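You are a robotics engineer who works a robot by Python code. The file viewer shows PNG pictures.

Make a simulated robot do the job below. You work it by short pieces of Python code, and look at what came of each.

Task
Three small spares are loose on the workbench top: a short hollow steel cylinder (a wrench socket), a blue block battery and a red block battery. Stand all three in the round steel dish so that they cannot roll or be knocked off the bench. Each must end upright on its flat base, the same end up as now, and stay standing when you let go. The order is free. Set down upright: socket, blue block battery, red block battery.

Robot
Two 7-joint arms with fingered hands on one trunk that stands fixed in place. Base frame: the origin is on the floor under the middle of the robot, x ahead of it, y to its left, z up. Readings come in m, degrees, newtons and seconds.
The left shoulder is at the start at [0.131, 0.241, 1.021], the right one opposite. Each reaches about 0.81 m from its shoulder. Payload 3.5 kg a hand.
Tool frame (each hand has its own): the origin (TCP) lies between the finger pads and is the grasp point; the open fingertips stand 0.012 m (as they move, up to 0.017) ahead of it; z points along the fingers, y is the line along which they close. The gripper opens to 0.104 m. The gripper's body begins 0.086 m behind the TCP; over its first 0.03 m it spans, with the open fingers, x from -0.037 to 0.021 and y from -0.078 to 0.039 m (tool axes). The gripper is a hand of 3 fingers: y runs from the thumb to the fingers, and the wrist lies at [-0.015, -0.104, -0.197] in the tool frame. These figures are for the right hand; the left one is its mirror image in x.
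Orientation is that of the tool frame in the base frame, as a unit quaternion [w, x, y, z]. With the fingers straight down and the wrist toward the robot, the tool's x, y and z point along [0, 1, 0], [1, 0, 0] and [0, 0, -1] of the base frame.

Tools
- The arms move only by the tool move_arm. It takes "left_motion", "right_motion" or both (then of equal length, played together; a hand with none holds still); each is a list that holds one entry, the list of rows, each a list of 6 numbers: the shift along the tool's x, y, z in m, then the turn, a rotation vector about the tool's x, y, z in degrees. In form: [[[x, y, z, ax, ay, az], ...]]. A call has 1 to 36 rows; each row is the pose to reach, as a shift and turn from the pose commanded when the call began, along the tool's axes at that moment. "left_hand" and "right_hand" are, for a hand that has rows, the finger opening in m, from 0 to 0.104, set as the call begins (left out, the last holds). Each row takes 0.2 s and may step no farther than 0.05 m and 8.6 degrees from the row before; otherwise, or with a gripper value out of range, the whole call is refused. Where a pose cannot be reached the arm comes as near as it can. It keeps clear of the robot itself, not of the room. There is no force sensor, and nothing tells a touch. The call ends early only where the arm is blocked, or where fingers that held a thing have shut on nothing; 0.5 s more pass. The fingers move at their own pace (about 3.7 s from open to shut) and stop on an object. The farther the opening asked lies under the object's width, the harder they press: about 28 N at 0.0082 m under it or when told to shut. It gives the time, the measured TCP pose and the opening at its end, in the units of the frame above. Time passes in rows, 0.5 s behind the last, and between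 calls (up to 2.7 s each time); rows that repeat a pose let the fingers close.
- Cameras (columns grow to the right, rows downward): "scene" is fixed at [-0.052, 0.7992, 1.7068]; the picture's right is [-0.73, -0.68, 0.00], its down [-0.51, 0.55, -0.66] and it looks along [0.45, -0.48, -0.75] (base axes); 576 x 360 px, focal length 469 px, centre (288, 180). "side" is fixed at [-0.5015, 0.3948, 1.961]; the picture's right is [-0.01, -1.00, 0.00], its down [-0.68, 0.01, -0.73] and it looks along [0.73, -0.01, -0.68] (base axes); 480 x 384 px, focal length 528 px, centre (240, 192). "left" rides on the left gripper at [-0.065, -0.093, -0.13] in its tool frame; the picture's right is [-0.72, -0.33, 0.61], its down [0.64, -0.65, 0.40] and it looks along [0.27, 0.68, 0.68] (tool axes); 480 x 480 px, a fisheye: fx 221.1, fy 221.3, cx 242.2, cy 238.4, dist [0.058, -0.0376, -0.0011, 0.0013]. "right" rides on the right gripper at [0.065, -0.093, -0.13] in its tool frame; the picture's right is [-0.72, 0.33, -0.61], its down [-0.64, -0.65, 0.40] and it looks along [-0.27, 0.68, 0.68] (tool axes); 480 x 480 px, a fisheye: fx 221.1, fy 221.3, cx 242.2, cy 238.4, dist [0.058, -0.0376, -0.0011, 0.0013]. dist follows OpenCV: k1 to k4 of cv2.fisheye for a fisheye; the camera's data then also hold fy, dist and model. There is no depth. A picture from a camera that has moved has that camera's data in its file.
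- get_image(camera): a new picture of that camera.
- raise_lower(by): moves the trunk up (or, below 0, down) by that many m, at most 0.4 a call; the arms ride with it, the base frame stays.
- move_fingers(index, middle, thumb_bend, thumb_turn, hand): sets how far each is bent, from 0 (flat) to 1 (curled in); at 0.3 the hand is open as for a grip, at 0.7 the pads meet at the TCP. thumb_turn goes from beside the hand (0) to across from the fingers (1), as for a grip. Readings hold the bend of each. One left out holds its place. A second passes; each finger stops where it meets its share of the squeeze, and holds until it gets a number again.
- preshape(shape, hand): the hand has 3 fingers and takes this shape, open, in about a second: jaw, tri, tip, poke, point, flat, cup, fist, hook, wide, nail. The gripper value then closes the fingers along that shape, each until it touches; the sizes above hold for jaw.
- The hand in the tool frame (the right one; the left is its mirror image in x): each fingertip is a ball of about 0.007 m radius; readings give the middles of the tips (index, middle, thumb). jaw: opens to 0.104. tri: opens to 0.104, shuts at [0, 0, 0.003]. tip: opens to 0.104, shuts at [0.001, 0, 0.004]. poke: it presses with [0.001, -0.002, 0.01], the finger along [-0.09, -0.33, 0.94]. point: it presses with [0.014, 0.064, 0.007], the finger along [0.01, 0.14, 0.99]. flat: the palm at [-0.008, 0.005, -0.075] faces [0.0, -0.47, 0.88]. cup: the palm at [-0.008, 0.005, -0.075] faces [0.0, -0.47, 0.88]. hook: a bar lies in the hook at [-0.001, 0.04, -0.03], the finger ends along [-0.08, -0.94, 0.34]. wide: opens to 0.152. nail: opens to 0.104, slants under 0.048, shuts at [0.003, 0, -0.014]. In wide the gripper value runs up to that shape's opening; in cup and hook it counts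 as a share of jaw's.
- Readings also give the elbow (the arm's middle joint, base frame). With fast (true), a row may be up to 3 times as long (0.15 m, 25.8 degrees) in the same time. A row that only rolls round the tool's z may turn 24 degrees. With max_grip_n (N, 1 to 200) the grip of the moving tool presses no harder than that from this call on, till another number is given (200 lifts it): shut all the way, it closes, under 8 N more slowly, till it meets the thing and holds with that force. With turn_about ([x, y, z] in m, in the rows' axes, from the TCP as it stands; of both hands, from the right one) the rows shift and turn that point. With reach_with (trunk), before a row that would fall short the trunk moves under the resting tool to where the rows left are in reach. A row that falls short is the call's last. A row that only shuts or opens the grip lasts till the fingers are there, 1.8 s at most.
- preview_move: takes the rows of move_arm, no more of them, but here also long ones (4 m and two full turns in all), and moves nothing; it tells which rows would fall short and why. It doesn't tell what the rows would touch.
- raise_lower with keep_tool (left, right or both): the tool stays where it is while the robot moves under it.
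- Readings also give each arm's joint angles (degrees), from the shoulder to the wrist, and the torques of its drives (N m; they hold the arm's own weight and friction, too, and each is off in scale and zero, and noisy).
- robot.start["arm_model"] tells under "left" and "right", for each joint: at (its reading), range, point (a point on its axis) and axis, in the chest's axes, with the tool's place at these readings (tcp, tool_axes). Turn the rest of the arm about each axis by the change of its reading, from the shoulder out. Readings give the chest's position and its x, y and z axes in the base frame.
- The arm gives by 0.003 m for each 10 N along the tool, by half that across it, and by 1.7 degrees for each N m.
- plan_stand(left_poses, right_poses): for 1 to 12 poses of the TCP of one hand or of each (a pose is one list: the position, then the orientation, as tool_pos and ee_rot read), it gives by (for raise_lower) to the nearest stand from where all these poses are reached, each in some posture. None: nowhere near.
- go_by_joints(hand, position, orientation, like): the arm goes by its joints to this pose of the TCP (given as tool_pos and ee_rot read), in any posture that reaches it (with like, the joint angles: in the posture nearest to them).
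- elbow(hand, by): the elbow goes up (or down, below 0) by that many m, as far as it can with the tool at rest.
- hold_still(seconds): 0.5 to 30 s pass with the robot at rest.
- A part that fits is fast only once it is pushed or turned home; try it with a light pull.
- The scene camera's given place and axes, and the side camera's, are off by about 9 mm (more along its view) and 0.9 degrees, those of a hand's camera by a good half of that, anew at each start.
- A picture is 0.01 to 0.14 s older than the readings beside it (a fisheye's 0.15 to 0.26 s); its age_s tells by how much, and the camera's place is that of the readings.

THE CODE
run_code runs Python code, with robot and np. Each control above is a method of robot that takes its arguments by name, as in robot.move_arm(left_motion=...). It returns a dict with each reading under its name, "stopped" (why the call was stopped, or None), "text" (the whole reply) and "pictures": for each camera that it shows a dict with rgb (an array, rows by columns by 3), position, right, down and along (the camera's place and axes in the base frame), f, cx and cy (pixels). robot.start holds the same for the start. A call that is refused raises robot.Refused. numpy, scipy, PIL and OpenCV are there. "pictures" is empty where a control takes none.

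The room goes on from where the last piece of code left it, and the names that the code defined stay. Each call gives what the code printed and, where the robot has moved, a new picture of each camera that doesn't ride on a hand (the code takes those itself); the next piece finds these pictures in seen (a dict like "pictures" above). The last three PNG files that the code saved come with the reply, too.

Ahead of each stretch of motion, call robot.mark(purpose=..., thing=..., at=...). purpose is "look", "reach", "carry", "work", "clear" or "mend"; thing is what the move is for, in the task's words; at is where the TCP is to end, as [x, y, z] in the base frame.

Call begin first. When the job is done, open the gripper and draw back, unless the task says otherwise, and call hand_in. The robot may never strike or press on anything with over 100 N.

Request:
begin()

```text
The code runs in /workdir/runs/start0.
time_s: 0.0
left_tool_pos: [0.3535, 0.4447, 1.1596]
left_ee_rot: [0.001, 0.708, 0.706, 0.0]
left_width: 0.1037
left_shape: jaw
left_bend: [0.3, 0.3, 0.3, 0.97]
left_fingertips: [[-0.0065, 0.0577, 0.0041], [0.0105, 0.0588, 0.0043], [-0.0002, -0.0591, 0.0017]]
left_joint angles: [33.6, 103.9, 48.6, 99.6, 108.5, -113.0, 21.6]
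left_joint torques: [2.56, 10.55, 3.32, -1.08, -0.13, 0.52, 0.04]
left_elbow: [0.1271, 0.5261, 1.1154]
right_tool_pos: [0.4096, 0.0263, 1.1507]
right_ee_rot: [0.0, 0.707, 0.708, 0.0]
right_width: 0.1036
right_shape: jaw
right_bend: [0.3, 0.3, 0.3, 0.97]
right_fingertips: [[0.0061, 0.0579, 0.003], [-0.0107, 0.0587, 0.0041], [-0.0004, -0.0598, 0.0016]]
right_joint angles: [149.6, 4.8, -65.0, 91.6, -84.4, 115.2, -91.1]
right_joint torques: [9.0, 3.26, 4.21, -2.84, -0.61, -0.1, 0.05]
right_elbow: [0.3514, -0.2392, 1.2287]
trunk travel left (down, up): [-0.122, 0.632]
chest position: [0.1132, 0.0002, 1.0281]
chest axes: [[0.9499, 0.0, -0.3125], [0.0, 1.0, 0.0], [0.3125, 0.0, 0.9499]]
at 0 s; pictures: scene, side
```

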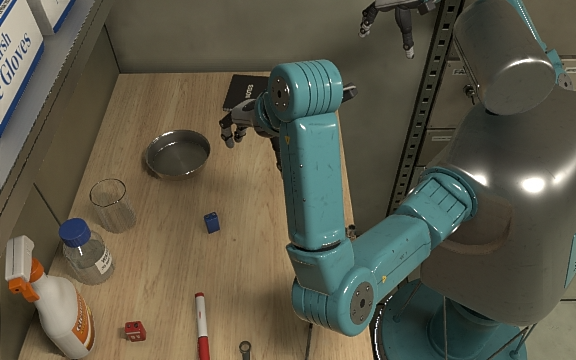

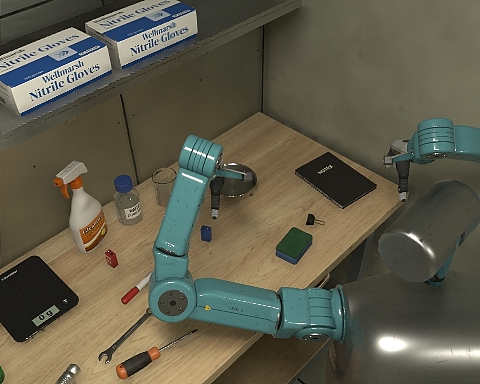

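```python
from PIL import Image
import cv2
print(robot.start.keys())
pics={}
for c in ['scene','side','left','right']:
    r=robot.get_image(camera=c)
    p=r['pictures'][c]; pics[c]=p
    print(c,{k:(np.round(v,4).tolist() if isinstance(v,(np.ndarray,list)) else v) for k,v in p.items() if k!='rgb'})
def save(p,name,s=3,box=None):
    im=Image.fromarray(p['rgb'])
    if box: im=im.crop(box)
    im.resize((im.width*s,im.height*s),Image.BICUBIC).save(name)
save(pics['scene'],'scene.png',3);save(pics['side'],'side.png',3);save(pics['left'],'left.png',2);
print(robot.start['arm_model'])
```

```text
dict_keys(['stopped', 'text', 'time_s', 'left_tool_pos', 'left_ee_rot', 'left_width', 'left_shape', 'left_bend', 'left_fingertips', 'left_joint angles', 'left_joint torques', 'left_elbow', 'right_tool_pos', 'right_ee_rot', 'right_width', 'right_shape', 'right_bend', 'right_fingertips', 'right_joint angles', 'right_joint torques', 'right_elbow', 'trunk travel left (down, up)', 'chest position', 'chest axes', 'pictures', 'arm_model'])
scene {'position': [-0.052, 0.7992, 1.7068], 'right': [-0.7292, -0.6842, 0.0], 'down': [-0.5143, 0.5482, -0.6595], 'along': [0.4513, -0.4809, -0.7517], 'f': 468.9, 'cx': 288.0, 'cy': 180.0, 'age_s': 0.045}
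side {'position': [-0.5015, 0.3948, 1.961], 'right': [-0.0097, -1.0, 0.0], 'down': [-0.6814, 0.0066, -0.7319], 'along': [0.7318, -0.0071, -0.6815], 'f': 527.5, 'cx': 240.0, 'cy': 192.0, 'age_s': 0.045}
left {'position': [0.2608, 0.3804, 1.2893], 'right': [-0.327, -0.7181, -0.6143], 'down': [-0.6517, 0.6422, -0.4037], 'along': [0.6844, 0.2683, -0.6779], 'f': 221.1, 'cx': 242.2, 'cy': 238.4, 'fy': 221.3, 'dist': [0.058, -0.0376, -0.0011, 0.0013], 'model': 'fisheye', 'age_s': 0.21}
right {'position': [0.3162, 0.0901, 1.2785], 'right': [0.3261, -0.7187, 0.6142], 'down': [-0.6528, -0.6411, -0.4037], 'along': [0.6838, -0.2692, -0.6782], 'f': 221.1, 'cx': 242.2, 'cy': 238.4, 'fy': 221.3, 'dist': [0.058, -0.0376, -0.0011, 0.0013], 'model': 'fisheye', 'age_s': 0.225}
{'left': {'at': [33.61, 103.92, 48.61, 99.56, 108.55, -112.97, 21.6], 'range': [[-66.0, 170.0], [-23.0, 147.0], [-147.0, 147.0], [2.0, 144.0], [-164.0, 164.0], [-115.0, 115.0], [-172.0, 172.0]], 'point': [[0.02, 0.1735, 0.0], [0.02, 0.2405, 0.0], [0.008, 0.3283, 0.0181], [-0.0159, 0.5281, 0.0884], [-0.0041, 0.5245, 0.1812], [0.0277, 0.4603, 0.3564], [0.0729, 0.4603, 0.325]], 'axis': [[0.0, -1.0, 0.0], [0.8329, 0.0, 0.5535], [0.1332, -0.9706, -0.2004], [0.98, 0.1591, -0.1193], [-0.1677, 0.3392, -0.9257], [-0.2105, -0.9296, -0.3025], [-0.8213, 0.0003, 0.5705]], 'slides': [False, False, False, False, False, False, False], 'tcp': [0.1885, 0.4451, 0.2017], 'tool_axes': [[0.0005, 1.0, 0.0001], [0.9499, -0.0005, 0.3125], [0.3125, 0.0, -0.9499]]}, 'right': {'at': [149.56, 4.84, -65.0, 91.58, -84.44, 115.16, -91.05], 'range': [[-66.0, 170.0], [-23.0, 147.0], [-147.0, 147.0], [2.0, 144.0], [-164.0, 164.0], [-115.0, 115.0], [-172.0, 172.0]], 'point': [[0.02, -0.1735, 0.0], [0.02, -0.2405, 0.0], [0.0657, -0.2482, 0.0777], [0.1629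, -0.24, 0.2671], [0.1469, -0.1611, 0.3149], [0.0826, 0.0102, 0.3634], [0.1278, 0.0102, 0.332]], 'axis': [[0.0, -1.0, 0.0], [0.8622, 0.0, -0.5067], [0.5048, -0.0845, 0.8591], [-0.7994, -0.4212, 0.4284], [-0.3395, 0.905, 0.2563], [-0.5708, 0.0184, -0.8209], [0.821, -0.0002, -0.5709]], 'slides': [False, False, False, False, False, False, False], 'tcp': [0.2434, 0.0253, 0.2086], 'tool_axes': [[0.0002, 1.0, -0.0001], [0.95, -0.0001, 0.3121], [0.3121, -0.0001, -0.95]]}}
at 0 s; pictures: scene.png, side.png, left.png
```

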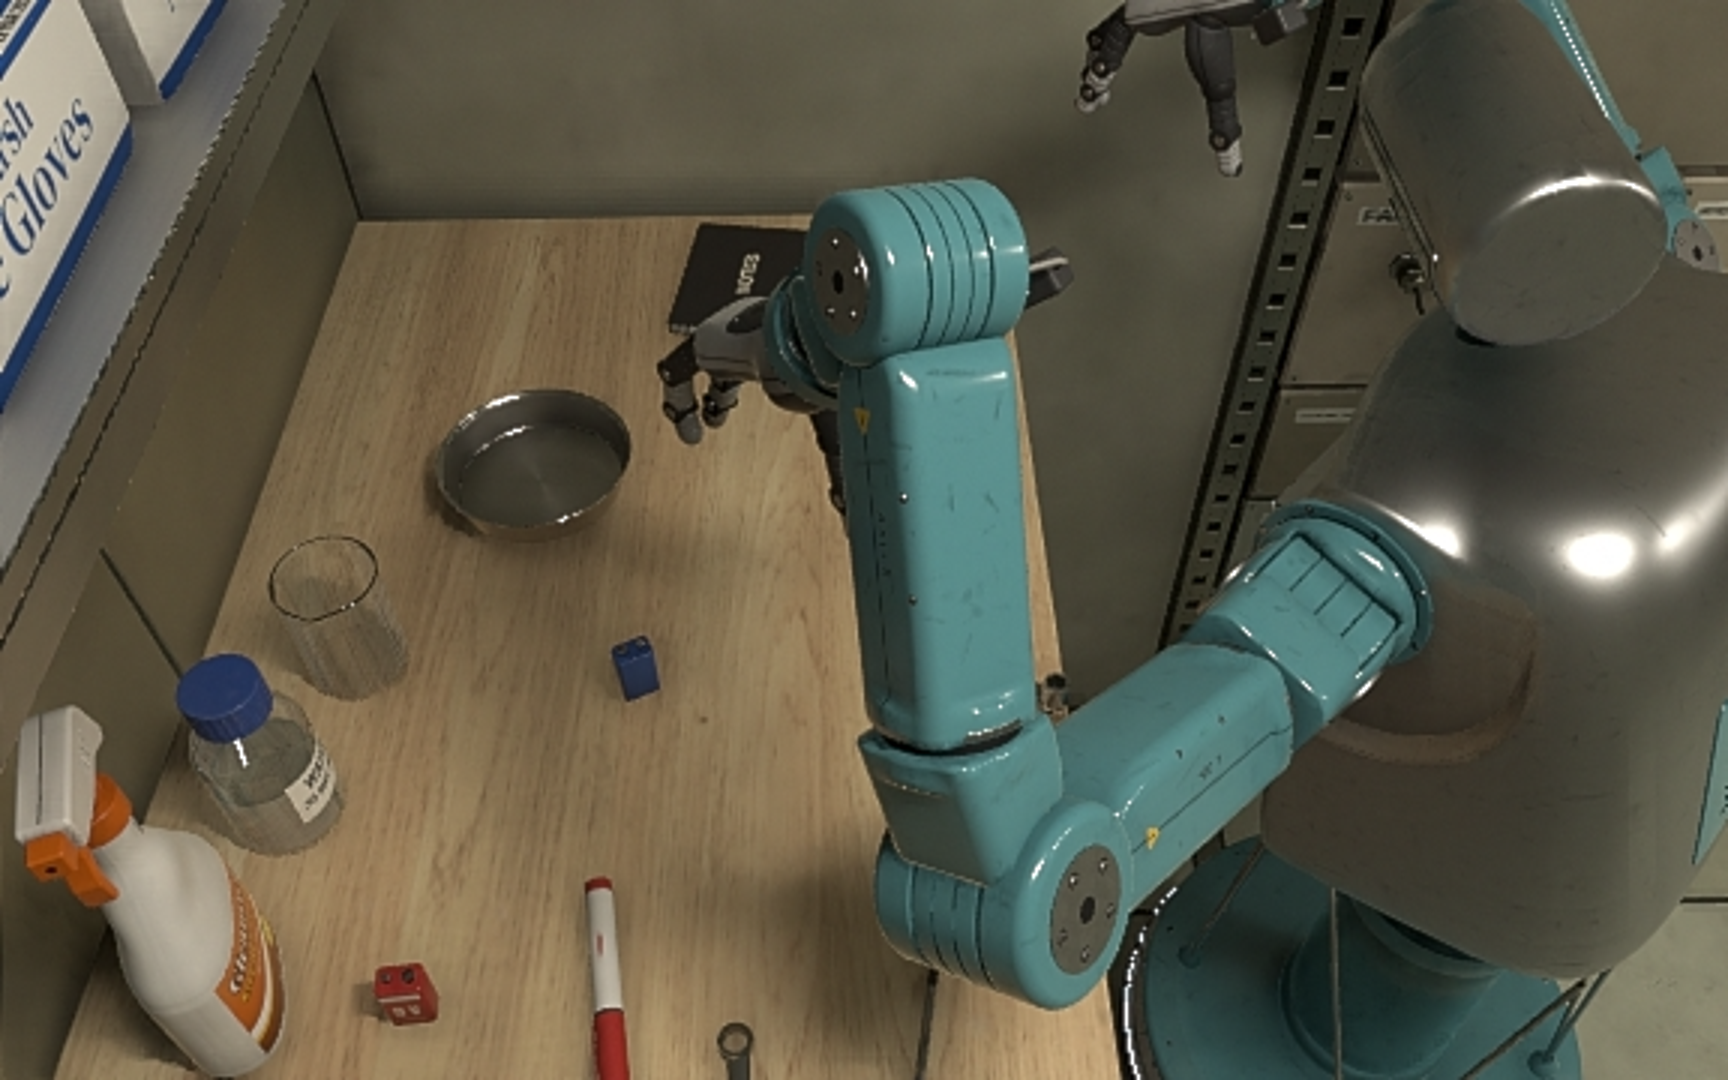

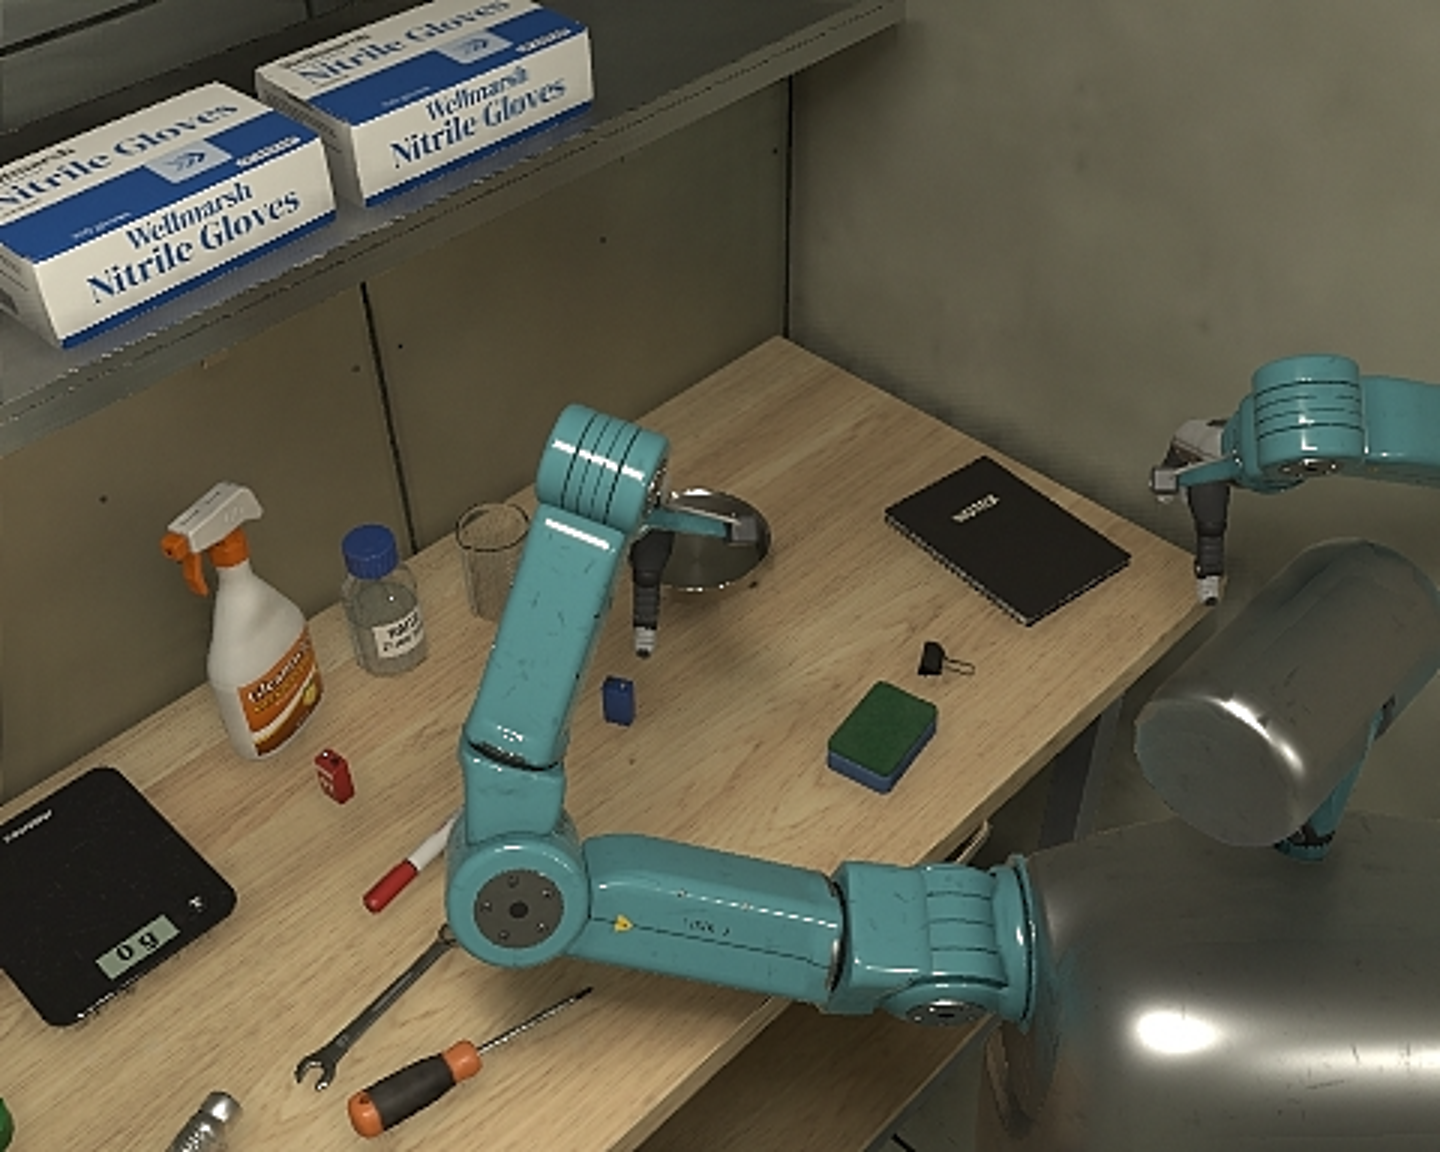

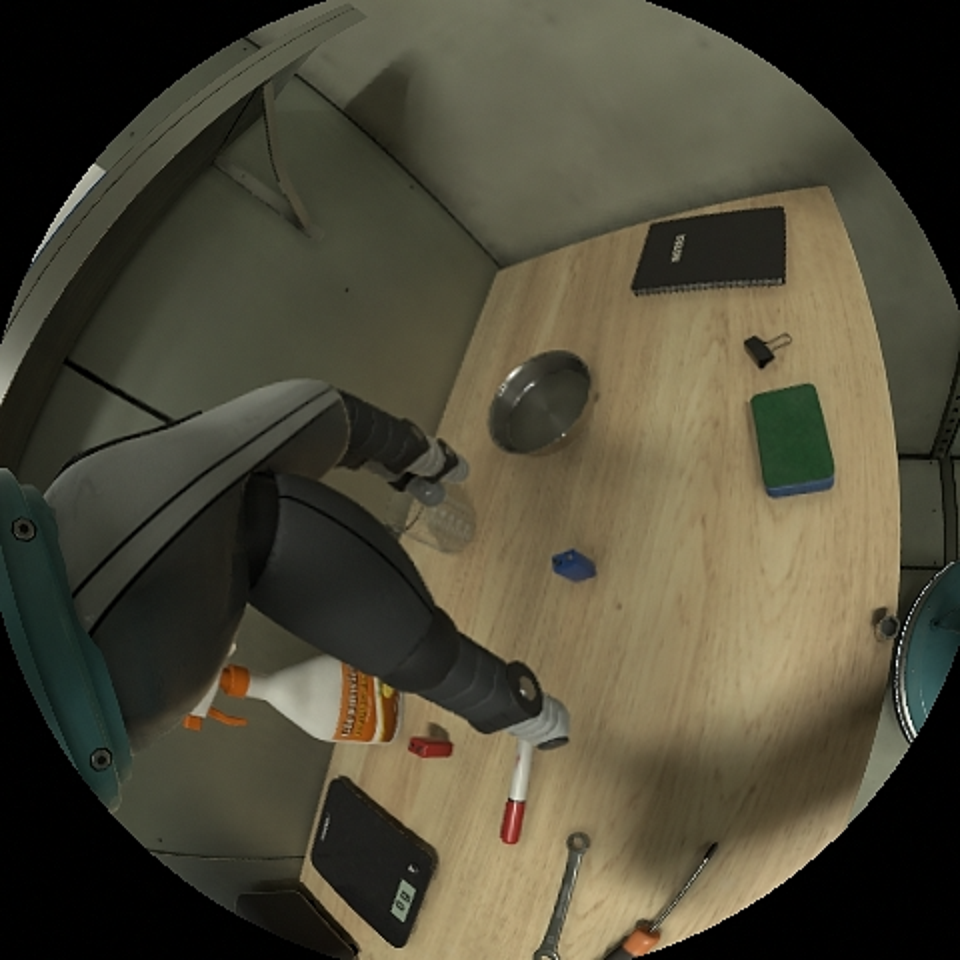

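```python
save(pics['right'],'right.png',3)
def crop(p,c,h=30,s=8):
    im=Image.fromarray(p['rgb']).crop((c[0]-h,c[1]-h,c[0]+h,c[1]+h)).resize((2*h*s,2*h*s),Image.BICUBIC)
    return im
def sheet(items,name,cols=3,h=30,s=8):
    from PIL import ImageDraw
    n=len(items); rows=(n+cols-1)//cols; W=2*h*s
    S=Image.new('RGB',(W*cols,W*rows))
    for i,(p,c) in enumerate(items):
        im=crop(p,c,h,s); d=ImageDraw.Draw(im)
        for k in range(c[0]-h,c[0]+h):
            if k%10==0:
                x=(k-(c[0]-h)+.5)*s; d.line([(x,0),(x,8)],fill='yellow'); d.text((x+2,8),str(k),fill='yellow')
        for k in range(c[1]-h,c[1]+h):
            if k%10==0:
                y=(k-(c[1]-h)+.5)*s; d.line([(0,y),(8,y)],fill='yellow'); d.text((10,y-4),str(k),fill='yellow')
        S.paste(im,((i%cols)*W,(i//cols)*W))
    S.save(name)
sheet([(pics['scene'],(212,222)),(pics['scene'],(135,330)),(pics['scene'],(351,232)),(pics['side'],(206,233)),(pics['side'],(111,258)),(pics['left'],(443,313)),(pics['left'],(287,283)),(pics['left'],(215,373))],'crops.png',3,20,12)
```

```text
at 0 s; pictures: right.png, crops.png
```

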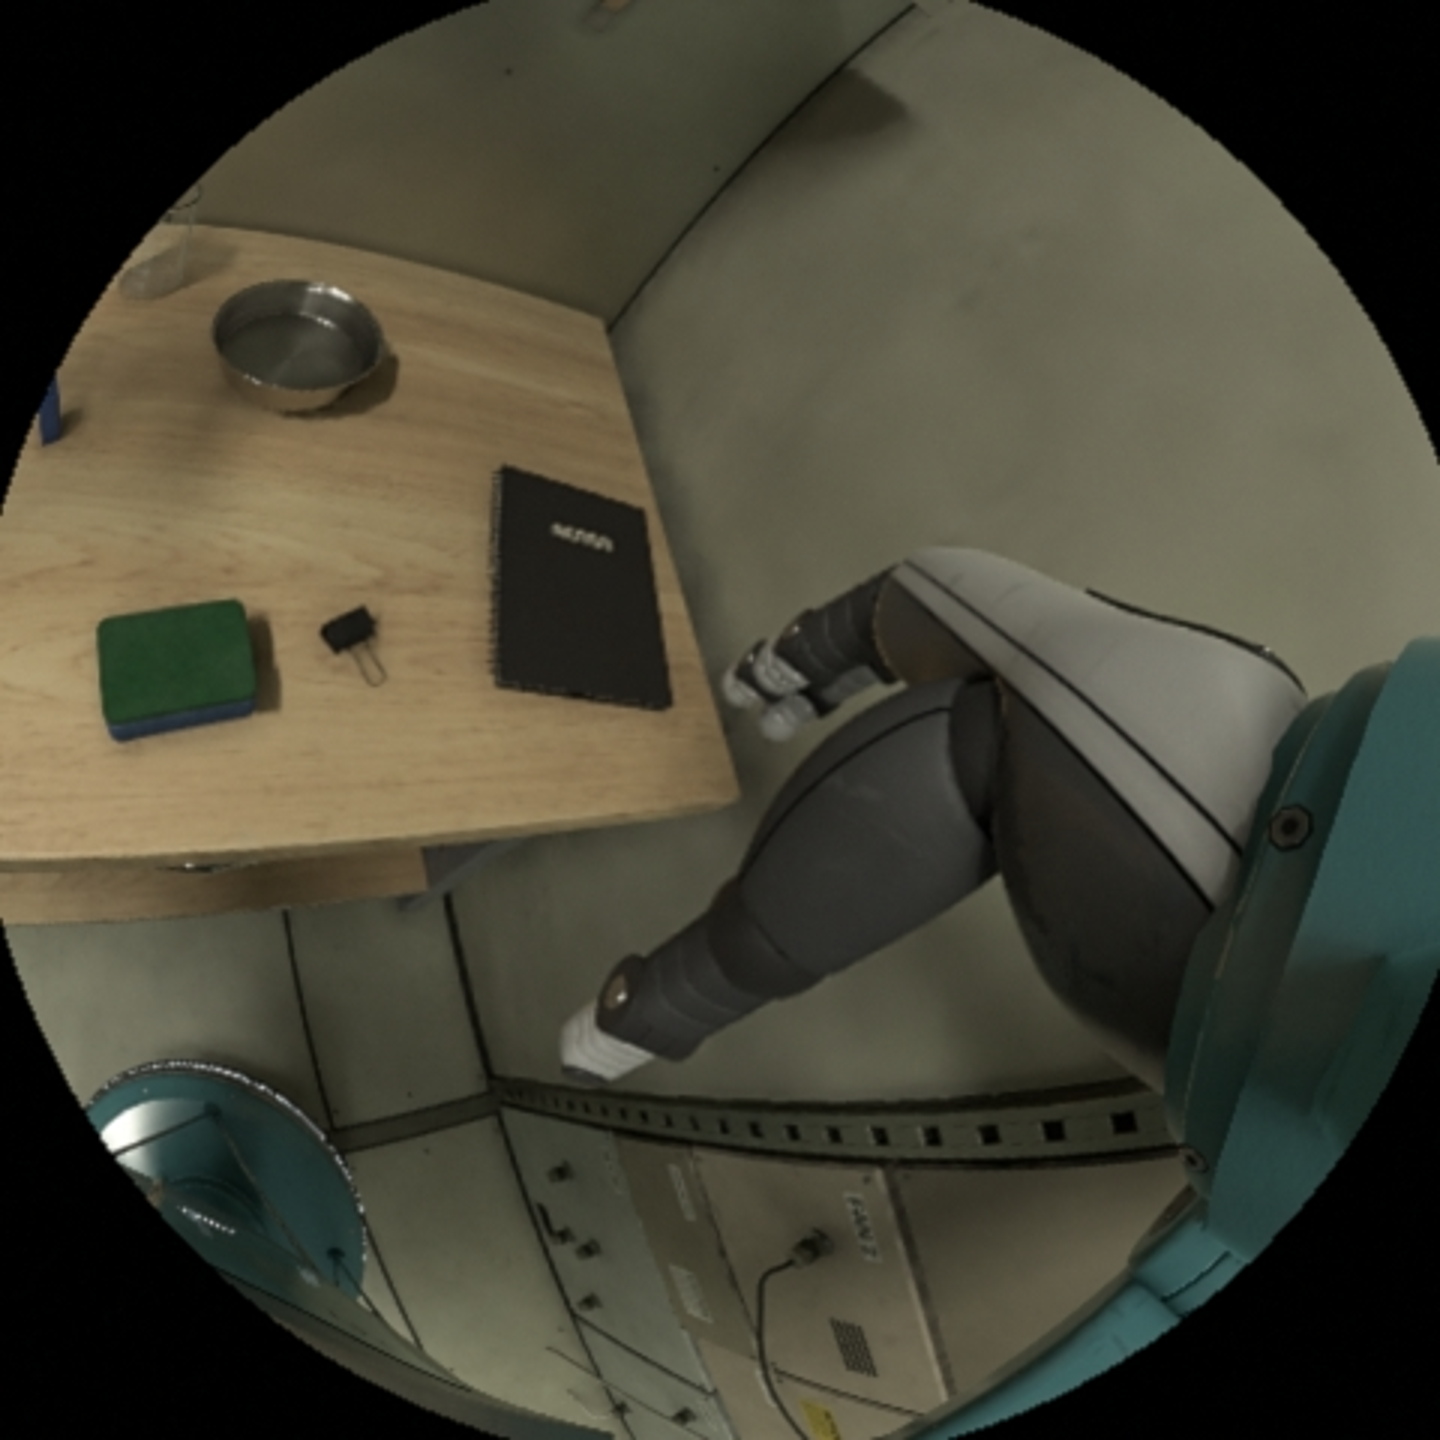

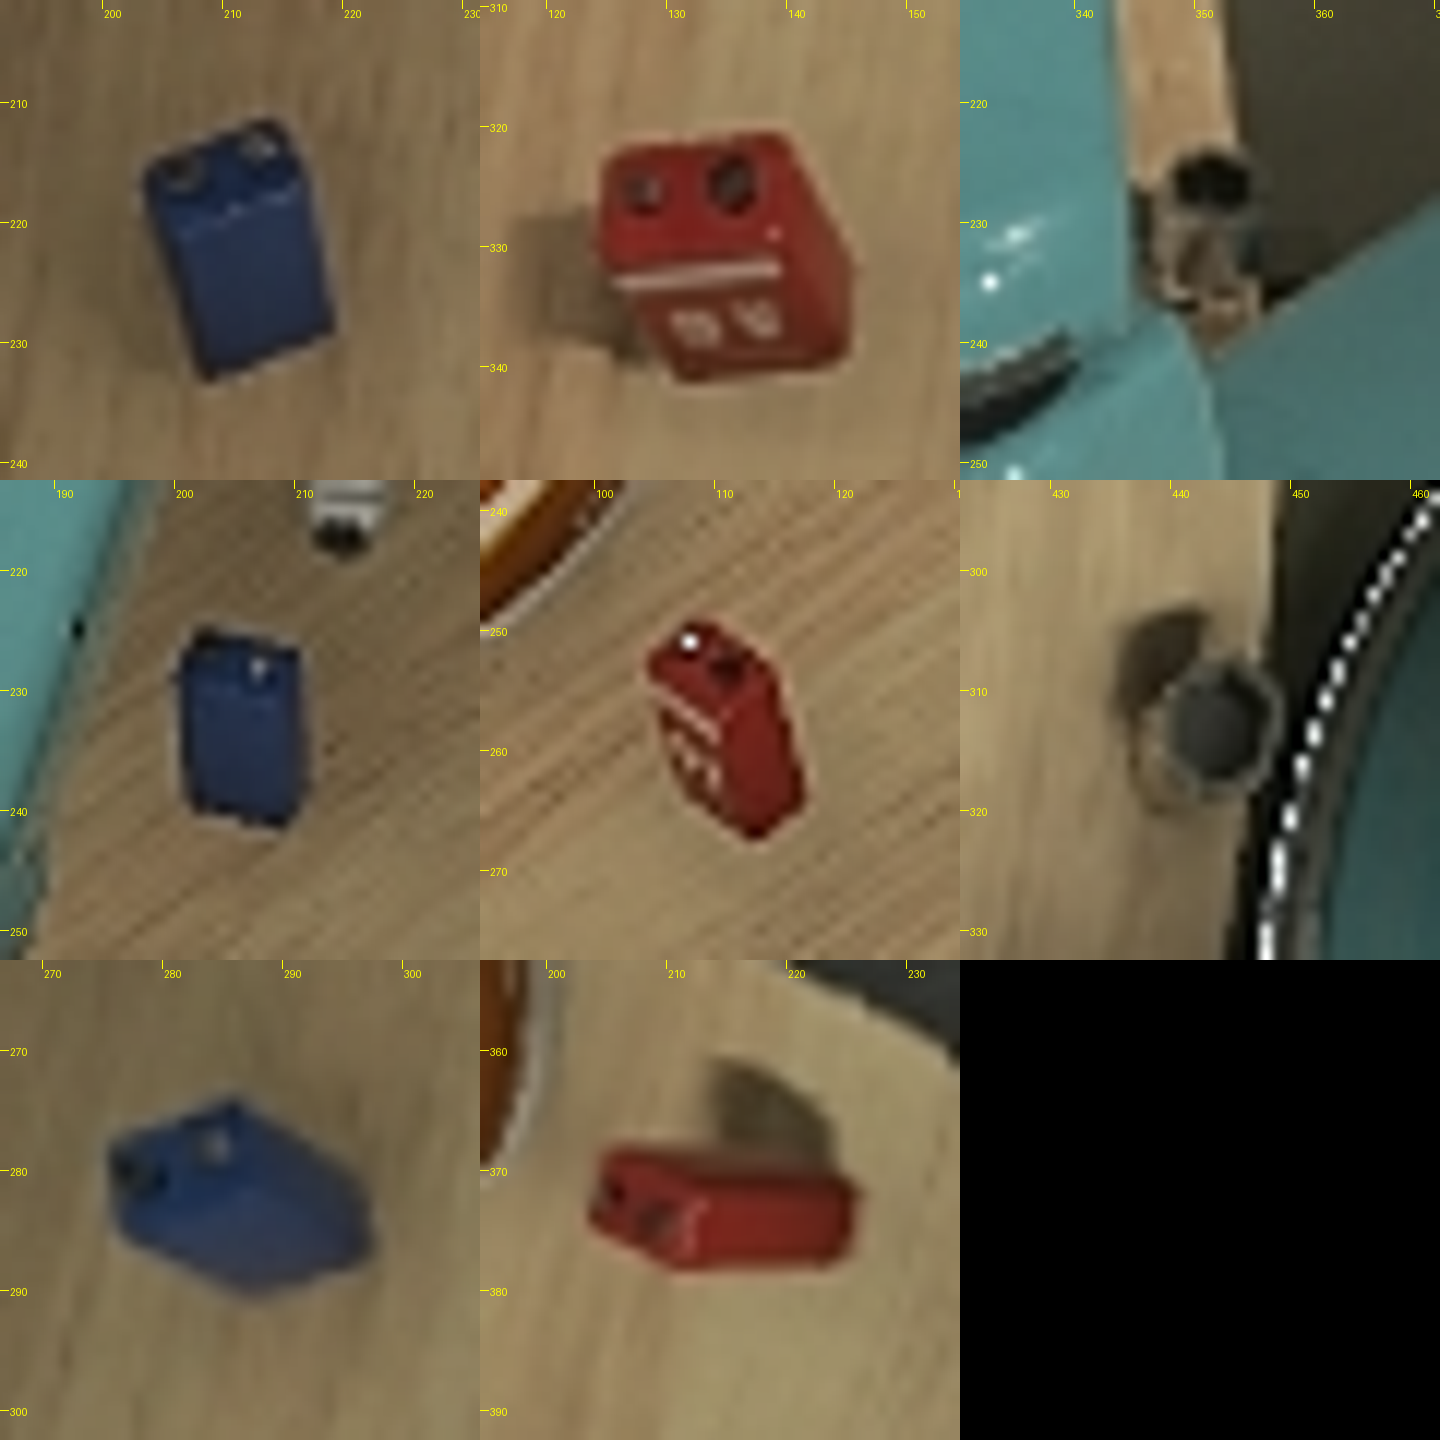

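```python
from scipy.spatial.transform import Rotation as Rot
from scipy.optimize import least_squares
def camR(p): return np.array([p['right'],p['down'],p['along']],float).T
def ray(p,uv):
    u,v=uv
    if 'dist' in p:
        x=(u-p['cx'])/p['f']; y=(v-p['cy'])/p['fy']; td=np.hypot(x,y); k=p['dist']; t=td
        for _ in range(20):
            f=t*(1+k[0]*t**2+k[1]*t**4+k[2]*t**6+k[3]*t**8)-td
            t-=f/(1+3*k[0]*t**2+5*k[1]*t**4+7*k[2]*t**6+9*k[3]*t**8)
        d=np.array([np.sin(t)*x/td,np.sin(t)*y/td,np.cos(t)])
    else:
        d=np.array([(u+.5-p['cx'])/p['f'],(v+.5-p['cy'])/p['f'],1]); d/=np.linalg.norm(d)
    return np.array(p['position'],float),camR(p)@d
def proj(p,X):
    X=np.asarray(X,float); c=(X-np.array(p['position']))@camR(p)
    if 'dist' in p:
        r=np.hypot(c[...,0],c[...,1]); t=np.arctan2(r,c[...,2]); k=p['dist']
        td=t*(1+k[0]*t**2+k[1]*t**4+k[2]*t**6+k[3]*t**8)
        return np.stack([p['cx']+p['f']*td*c[...,0]/r,p['cy']+p['fy']*td*c[...,1]/r],-1)
    return np.stack([p['cx']-.5+p['f']*c[...,0]/c[...,2],p['cy']-.5+p['f']*c[...,1]/c[...,2]],-1)
def tri(obs):
    A=np.zeros((3,3));b=np.zeros(3)
    for p,uv in obs:
        o,d=ray(p,uv);M=np.eye(3)-np.outer(d,d);A+=M;b+=M@o
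    X=np.linalg.solve(A,b)
    return X,[np.round(proj(p,X)-uv,1).tolist() for p,uv in obs]
def onz(p,uv,z):
    o,d=ray(p,uv);return o+d*(z-o[2])/d[2]
np.set_printoptions(precision=4,suppress=True)
S,D,L,R=[pics[c] for c in ['scene','side','left','right']]
print('blue top',tri([(S,(210,215.8)),(D,(205.5,227.5)),(L,(281.5,279.5))]))
print('red top',tri([(S,(132,325.5)),(D,(109.6,253)),(L,(208,373.3))]))
print('sock top',tri([(S,(351.5,226.5)),(L,(444.2,313))]))
print('corner',tri([(S,(119.3,73.2)),(D,(259.2,111.5)),(L,(249,134)),(R,(201,106.2))]))
print('dish rim c',tri([(S,(178,152.5)),(L,(269.5,200.5)),(R,(98.8,111.5))]))
sheet([(S,(119,73)),(D,(259,112)),(L,(249,134)),(R,(201,106)),(L,(414,93)),(R,(246,266)),(S,(223,109)),(D,(295,171)),(L,(316,146)),(R,(167,155)),(S,(233,75)),(D,(328,152)),(L,(326,111)),(R,(214,169)),(D,(376,186)),(L,(392,103))],'c1.png',4,15,12)
sheet([(R,(223,235)),(D,(343,207)),(L,(392,141)),(R,(166,228)),(S,(245,346)),(L,(289,421)),(D,(197,330)),(L,(357,422)),(S,(310,324)),(S,(234,239)),(L,(309,303)),(D,(251,194)),(L,(298,198)),(D,(124,301)),(L,(255,419)),(S,(199,294))],'c2.png',4,15,12)
```

```text
blue top (array([0.465 , 0.4825, 0.9312]), [[-0.1, -1.5], [-2.3, -0.2], [2.9, -0.3]])
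red top (array([0.3816, 0.7267, 0.9304]), [[2.0, -2.4], [-3.5, -0.9], [2.6, -0.0]])
sock top (array([0.2435, 0.295 , 0.9085]), [[-1.8, 0.1], [2.1, 0.2]])
corner (array([1.065 , 0.3138, 0.8945]), [[0.4, 0.3], [-1.2, -0.9], [0.3, -1.0], [-0.7, 0.9]])
dish rim c (array([0.6653, 0.4135, 0.9245]), [[-1.3, -0.5], [0.6, -1.1], [-1.4, 0.8]])
at 0 s; pictures: c1.png, c2.png
```

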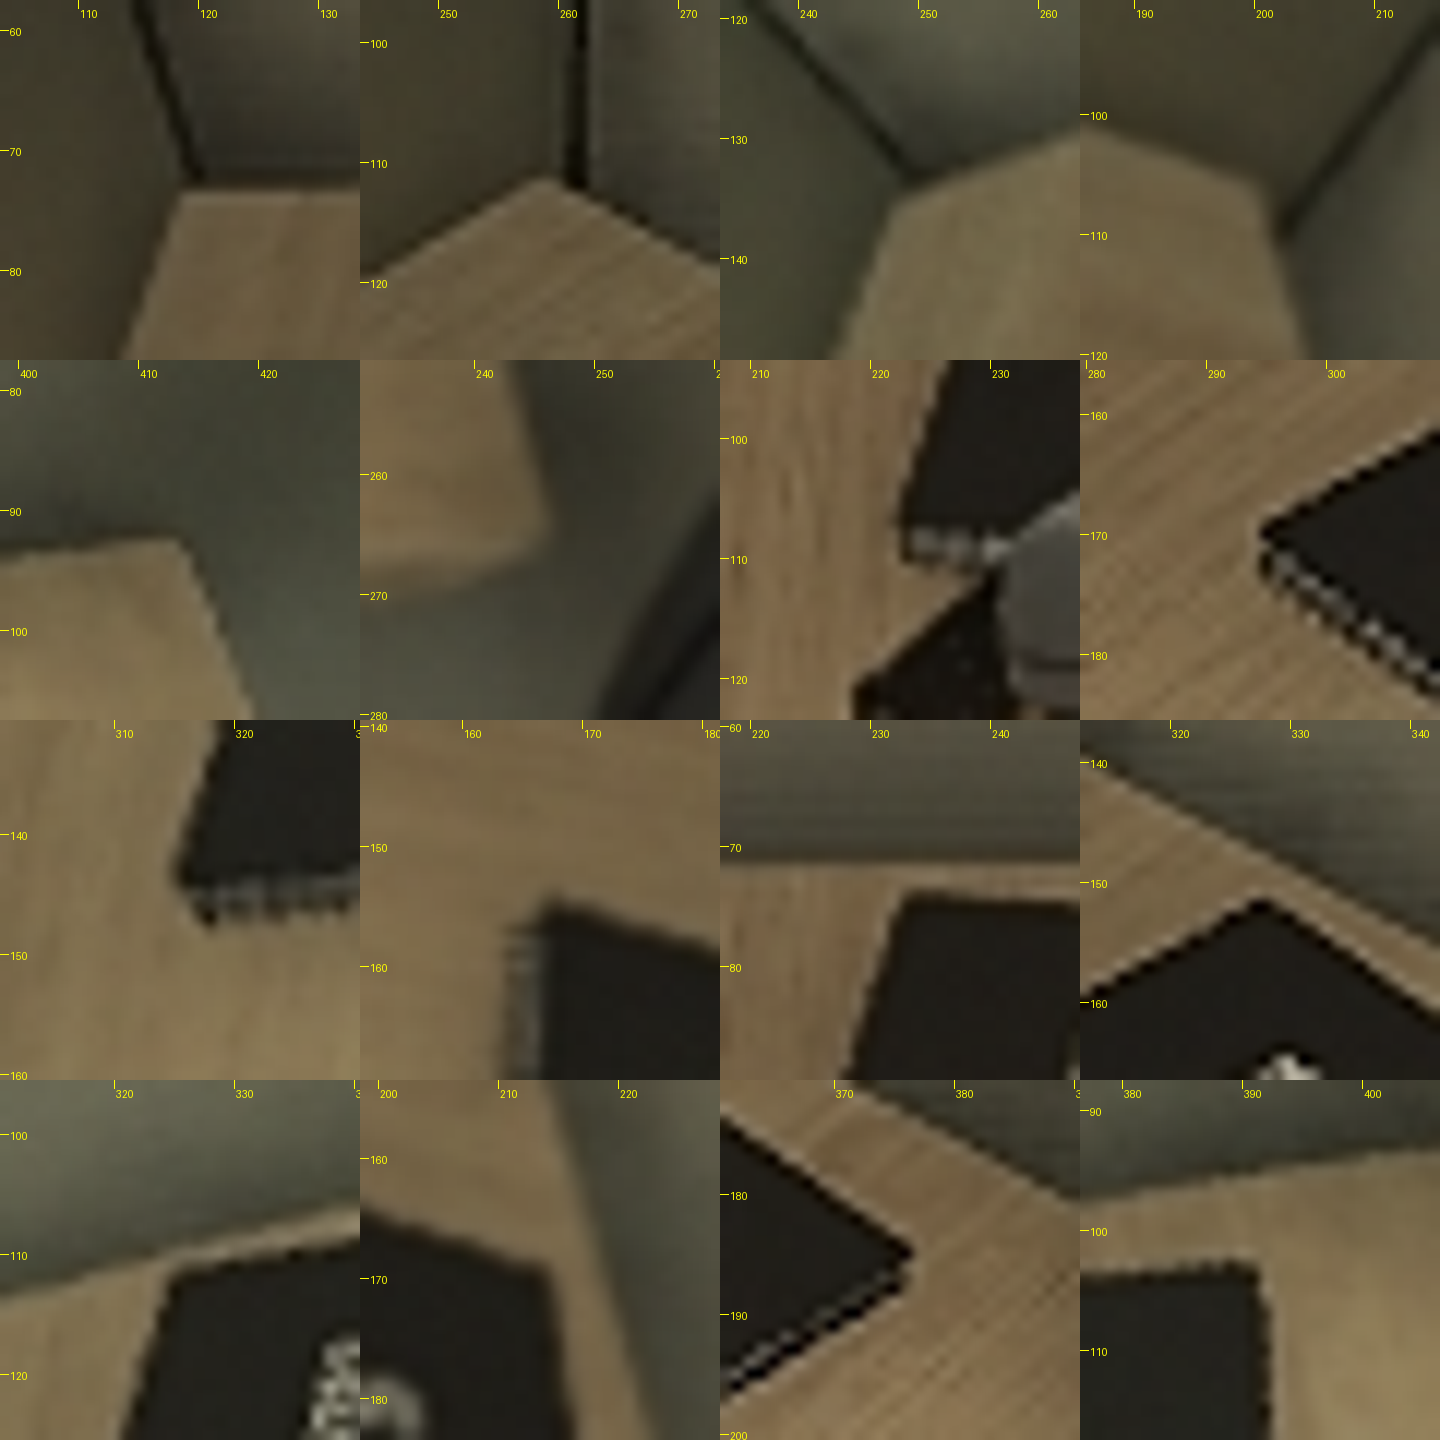

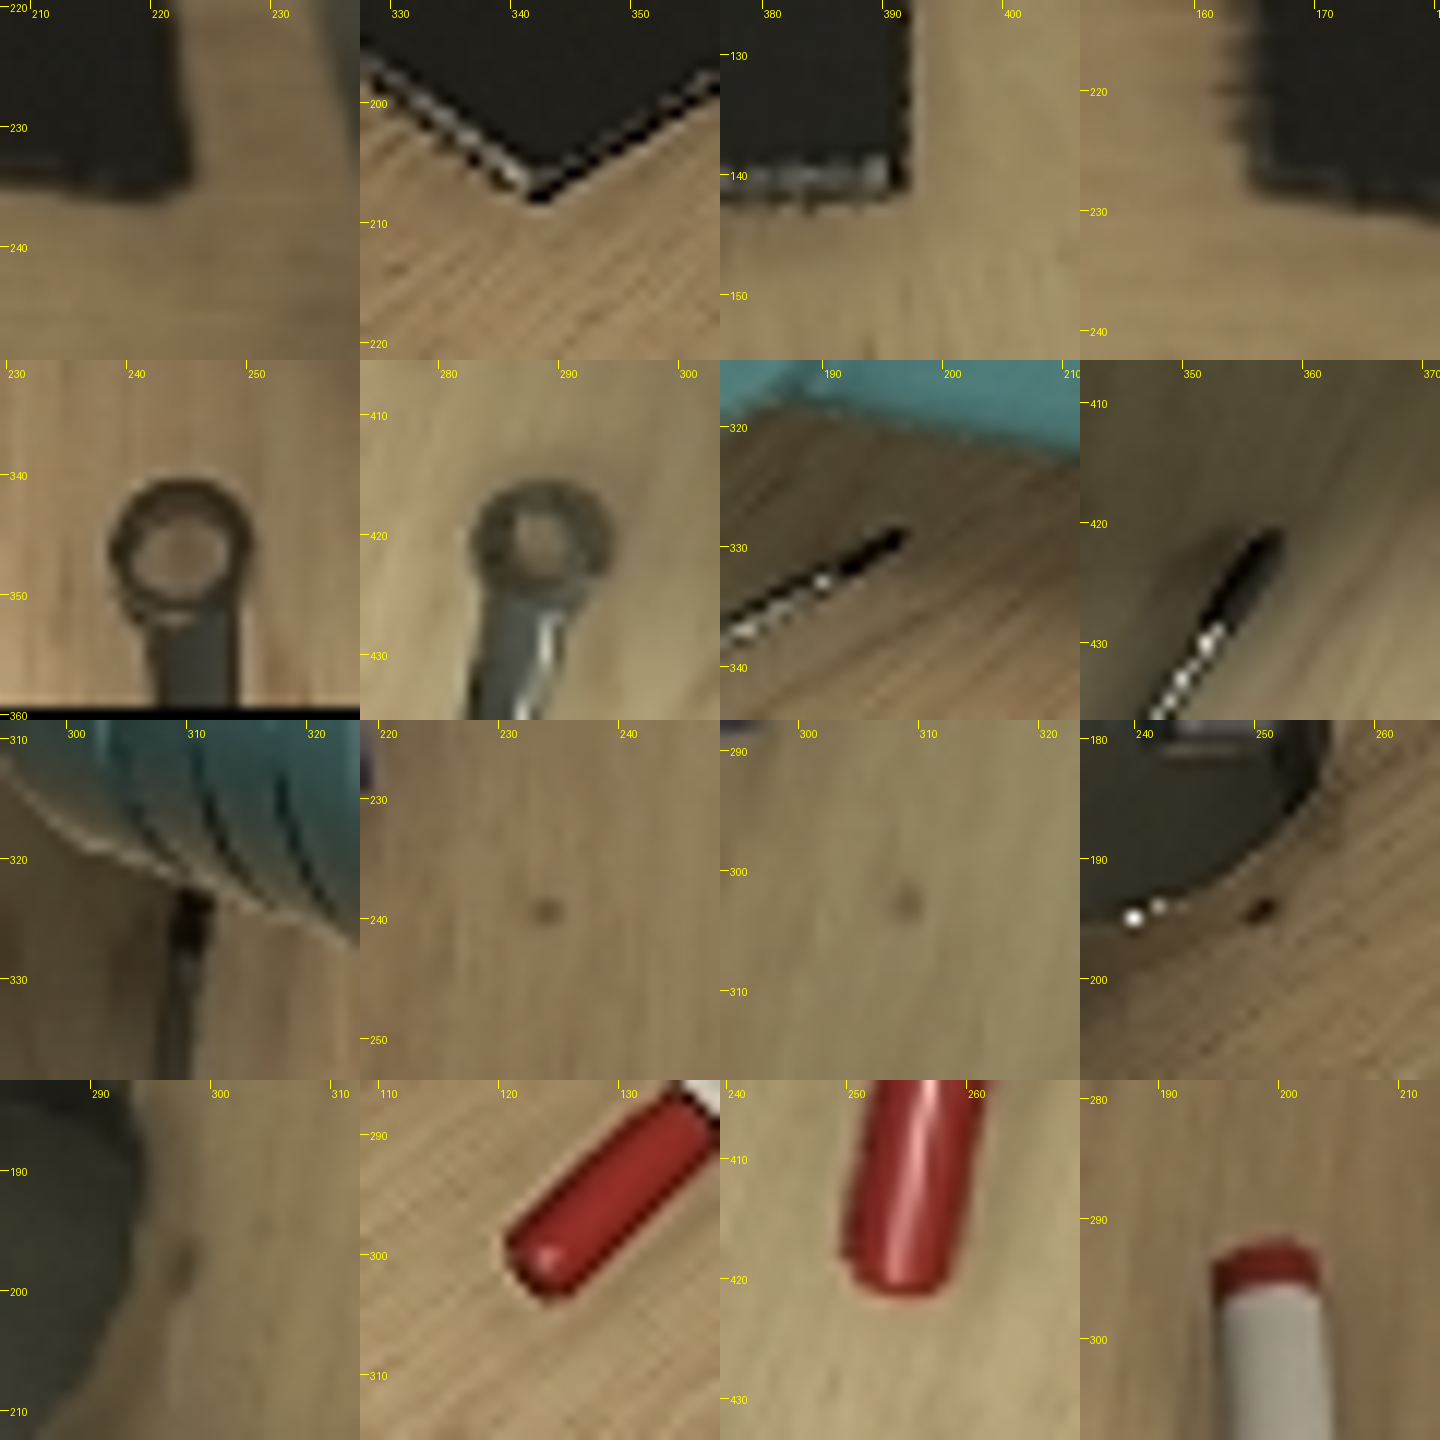

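```python
from PIL import ImageDraw
def Rq(q): return Rot.from_quat([q[1],q[2],q[3],q[0]]).as_matrix()
def qR(M):
    q=Rot.from_matrix(M).as_quat(); return [q[3],q[0],q[1],q[2]]
st=robot.start
def tips(r,h): return np.array(r[h+'_tool_pos'])+np.array(r[h+'_fingertips'])@Rq(r[h+'_ee_rot']).T
def sheet(items,name,cols=3,h=30,s=8):
    n=len(items); rows=(n+cols-1)//cols; W=2*h*s
    S_=Image.new('RGB',(W*cols,W*rows))
    for i,it in enumerate(items):
        p,c=it[0],[int(round(x)) for x in it[1]]
        im=crop(p,c,h,s); d=ImageDraw.Draw(im)
        T=lambda uv:((uv[0]-(c[0]-h)+.5)*s,(uv[1]-(c[1]-h)+.5)*s)
        for k in range(c[0]-h,c[0]+h):
            if k%10==0:
                x=(k-(c[0]-h)+.5)*s; d.line([(x,0),(x,8)],fill='yellow'); d.text((x+2,8),str(k),fill='yellow')
        for k in range(c[1]-h,c[1]+h):
            if k%10==0:
                y=(k-(c[1]-h)+.5)*s; d.line([(0,y),(8,y)],fill='yellow'); d.text((10,y-4),str(k),fill='yellow')
        if len(it)>2:
            for poly in it[2]:
                uv=[T(x) for x in proj(p,np.atleast_2d(poly))]
                if len(uv)==1: d.ellipse([uv[0][0]-2,uv[0][1]-2,uv[0][0]+2,uv[0][1]+2],fill='lime')
                else: d.line(uv,fill='lime')
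        S_.paste(im,((i%cols)*W,(i//cols)*W))
    S_.save(name)
def ball(p,X,r=.007):
    d=X-np.array(p['position']);d/=np.linalg.norm(d);a=np.cross(d,[.3,.2,1]);a/=np.linalg.norm(a);b=np.cross(d,a)
    t=np.linspace(0,2*np.pi,30)[:,None];return X+r*(a*np.cos(t)+b*np.sin(t))
tl,tr=tips(st,'left'),tips(st,'right')
it=[]
for p,T_,i in [(S,tl,1),(S,tr,0),(S,tr,2),(D,tl,2),(D,tr,2),(L,tl,0),(L,tl,2),(R,tr,0),(R,tr,2)]:
    it.append((p,proj(p,T_[i]),[ball(p,x) for x in T_])); print(proj(p,T_))
sheet(it,'c1.png',3,24,10)
```

```text
[[234.1756 136.7392]
 [226.2666 141.6034]
 [281.1444 172.8699]]
[[354.2888  33.4549]
 [358.6348  30.7225]
 [401.3679  52.7795]]
[[354.2888  33.4549]
 [358.6348  30.7225]
 [401.3679  52.7795]]
[[216.9149 177.5629]
 [209.5614 177.353 ]
 [212.6056 212.9144]]
[[386.556  163.4122]
 [393.3737 163.5002]
 [400.9061 196.7432]]
[[233.2963 230.9754]
 [220.7496 241.7317]
 [279.1904 351.9006]]
[[233.2963 230.9754]
 [220.7496 241.7317]
 [279.1904 351.9006]]
[[253.2685 228.7997]
 [264.9933 240.1115]
 [206.866  351.7236]]
[[253.2685 228.7997]
 [264.9933 240.1115]
 [206.866  351.7236]]
at 0 s; pictures: c1.png
```

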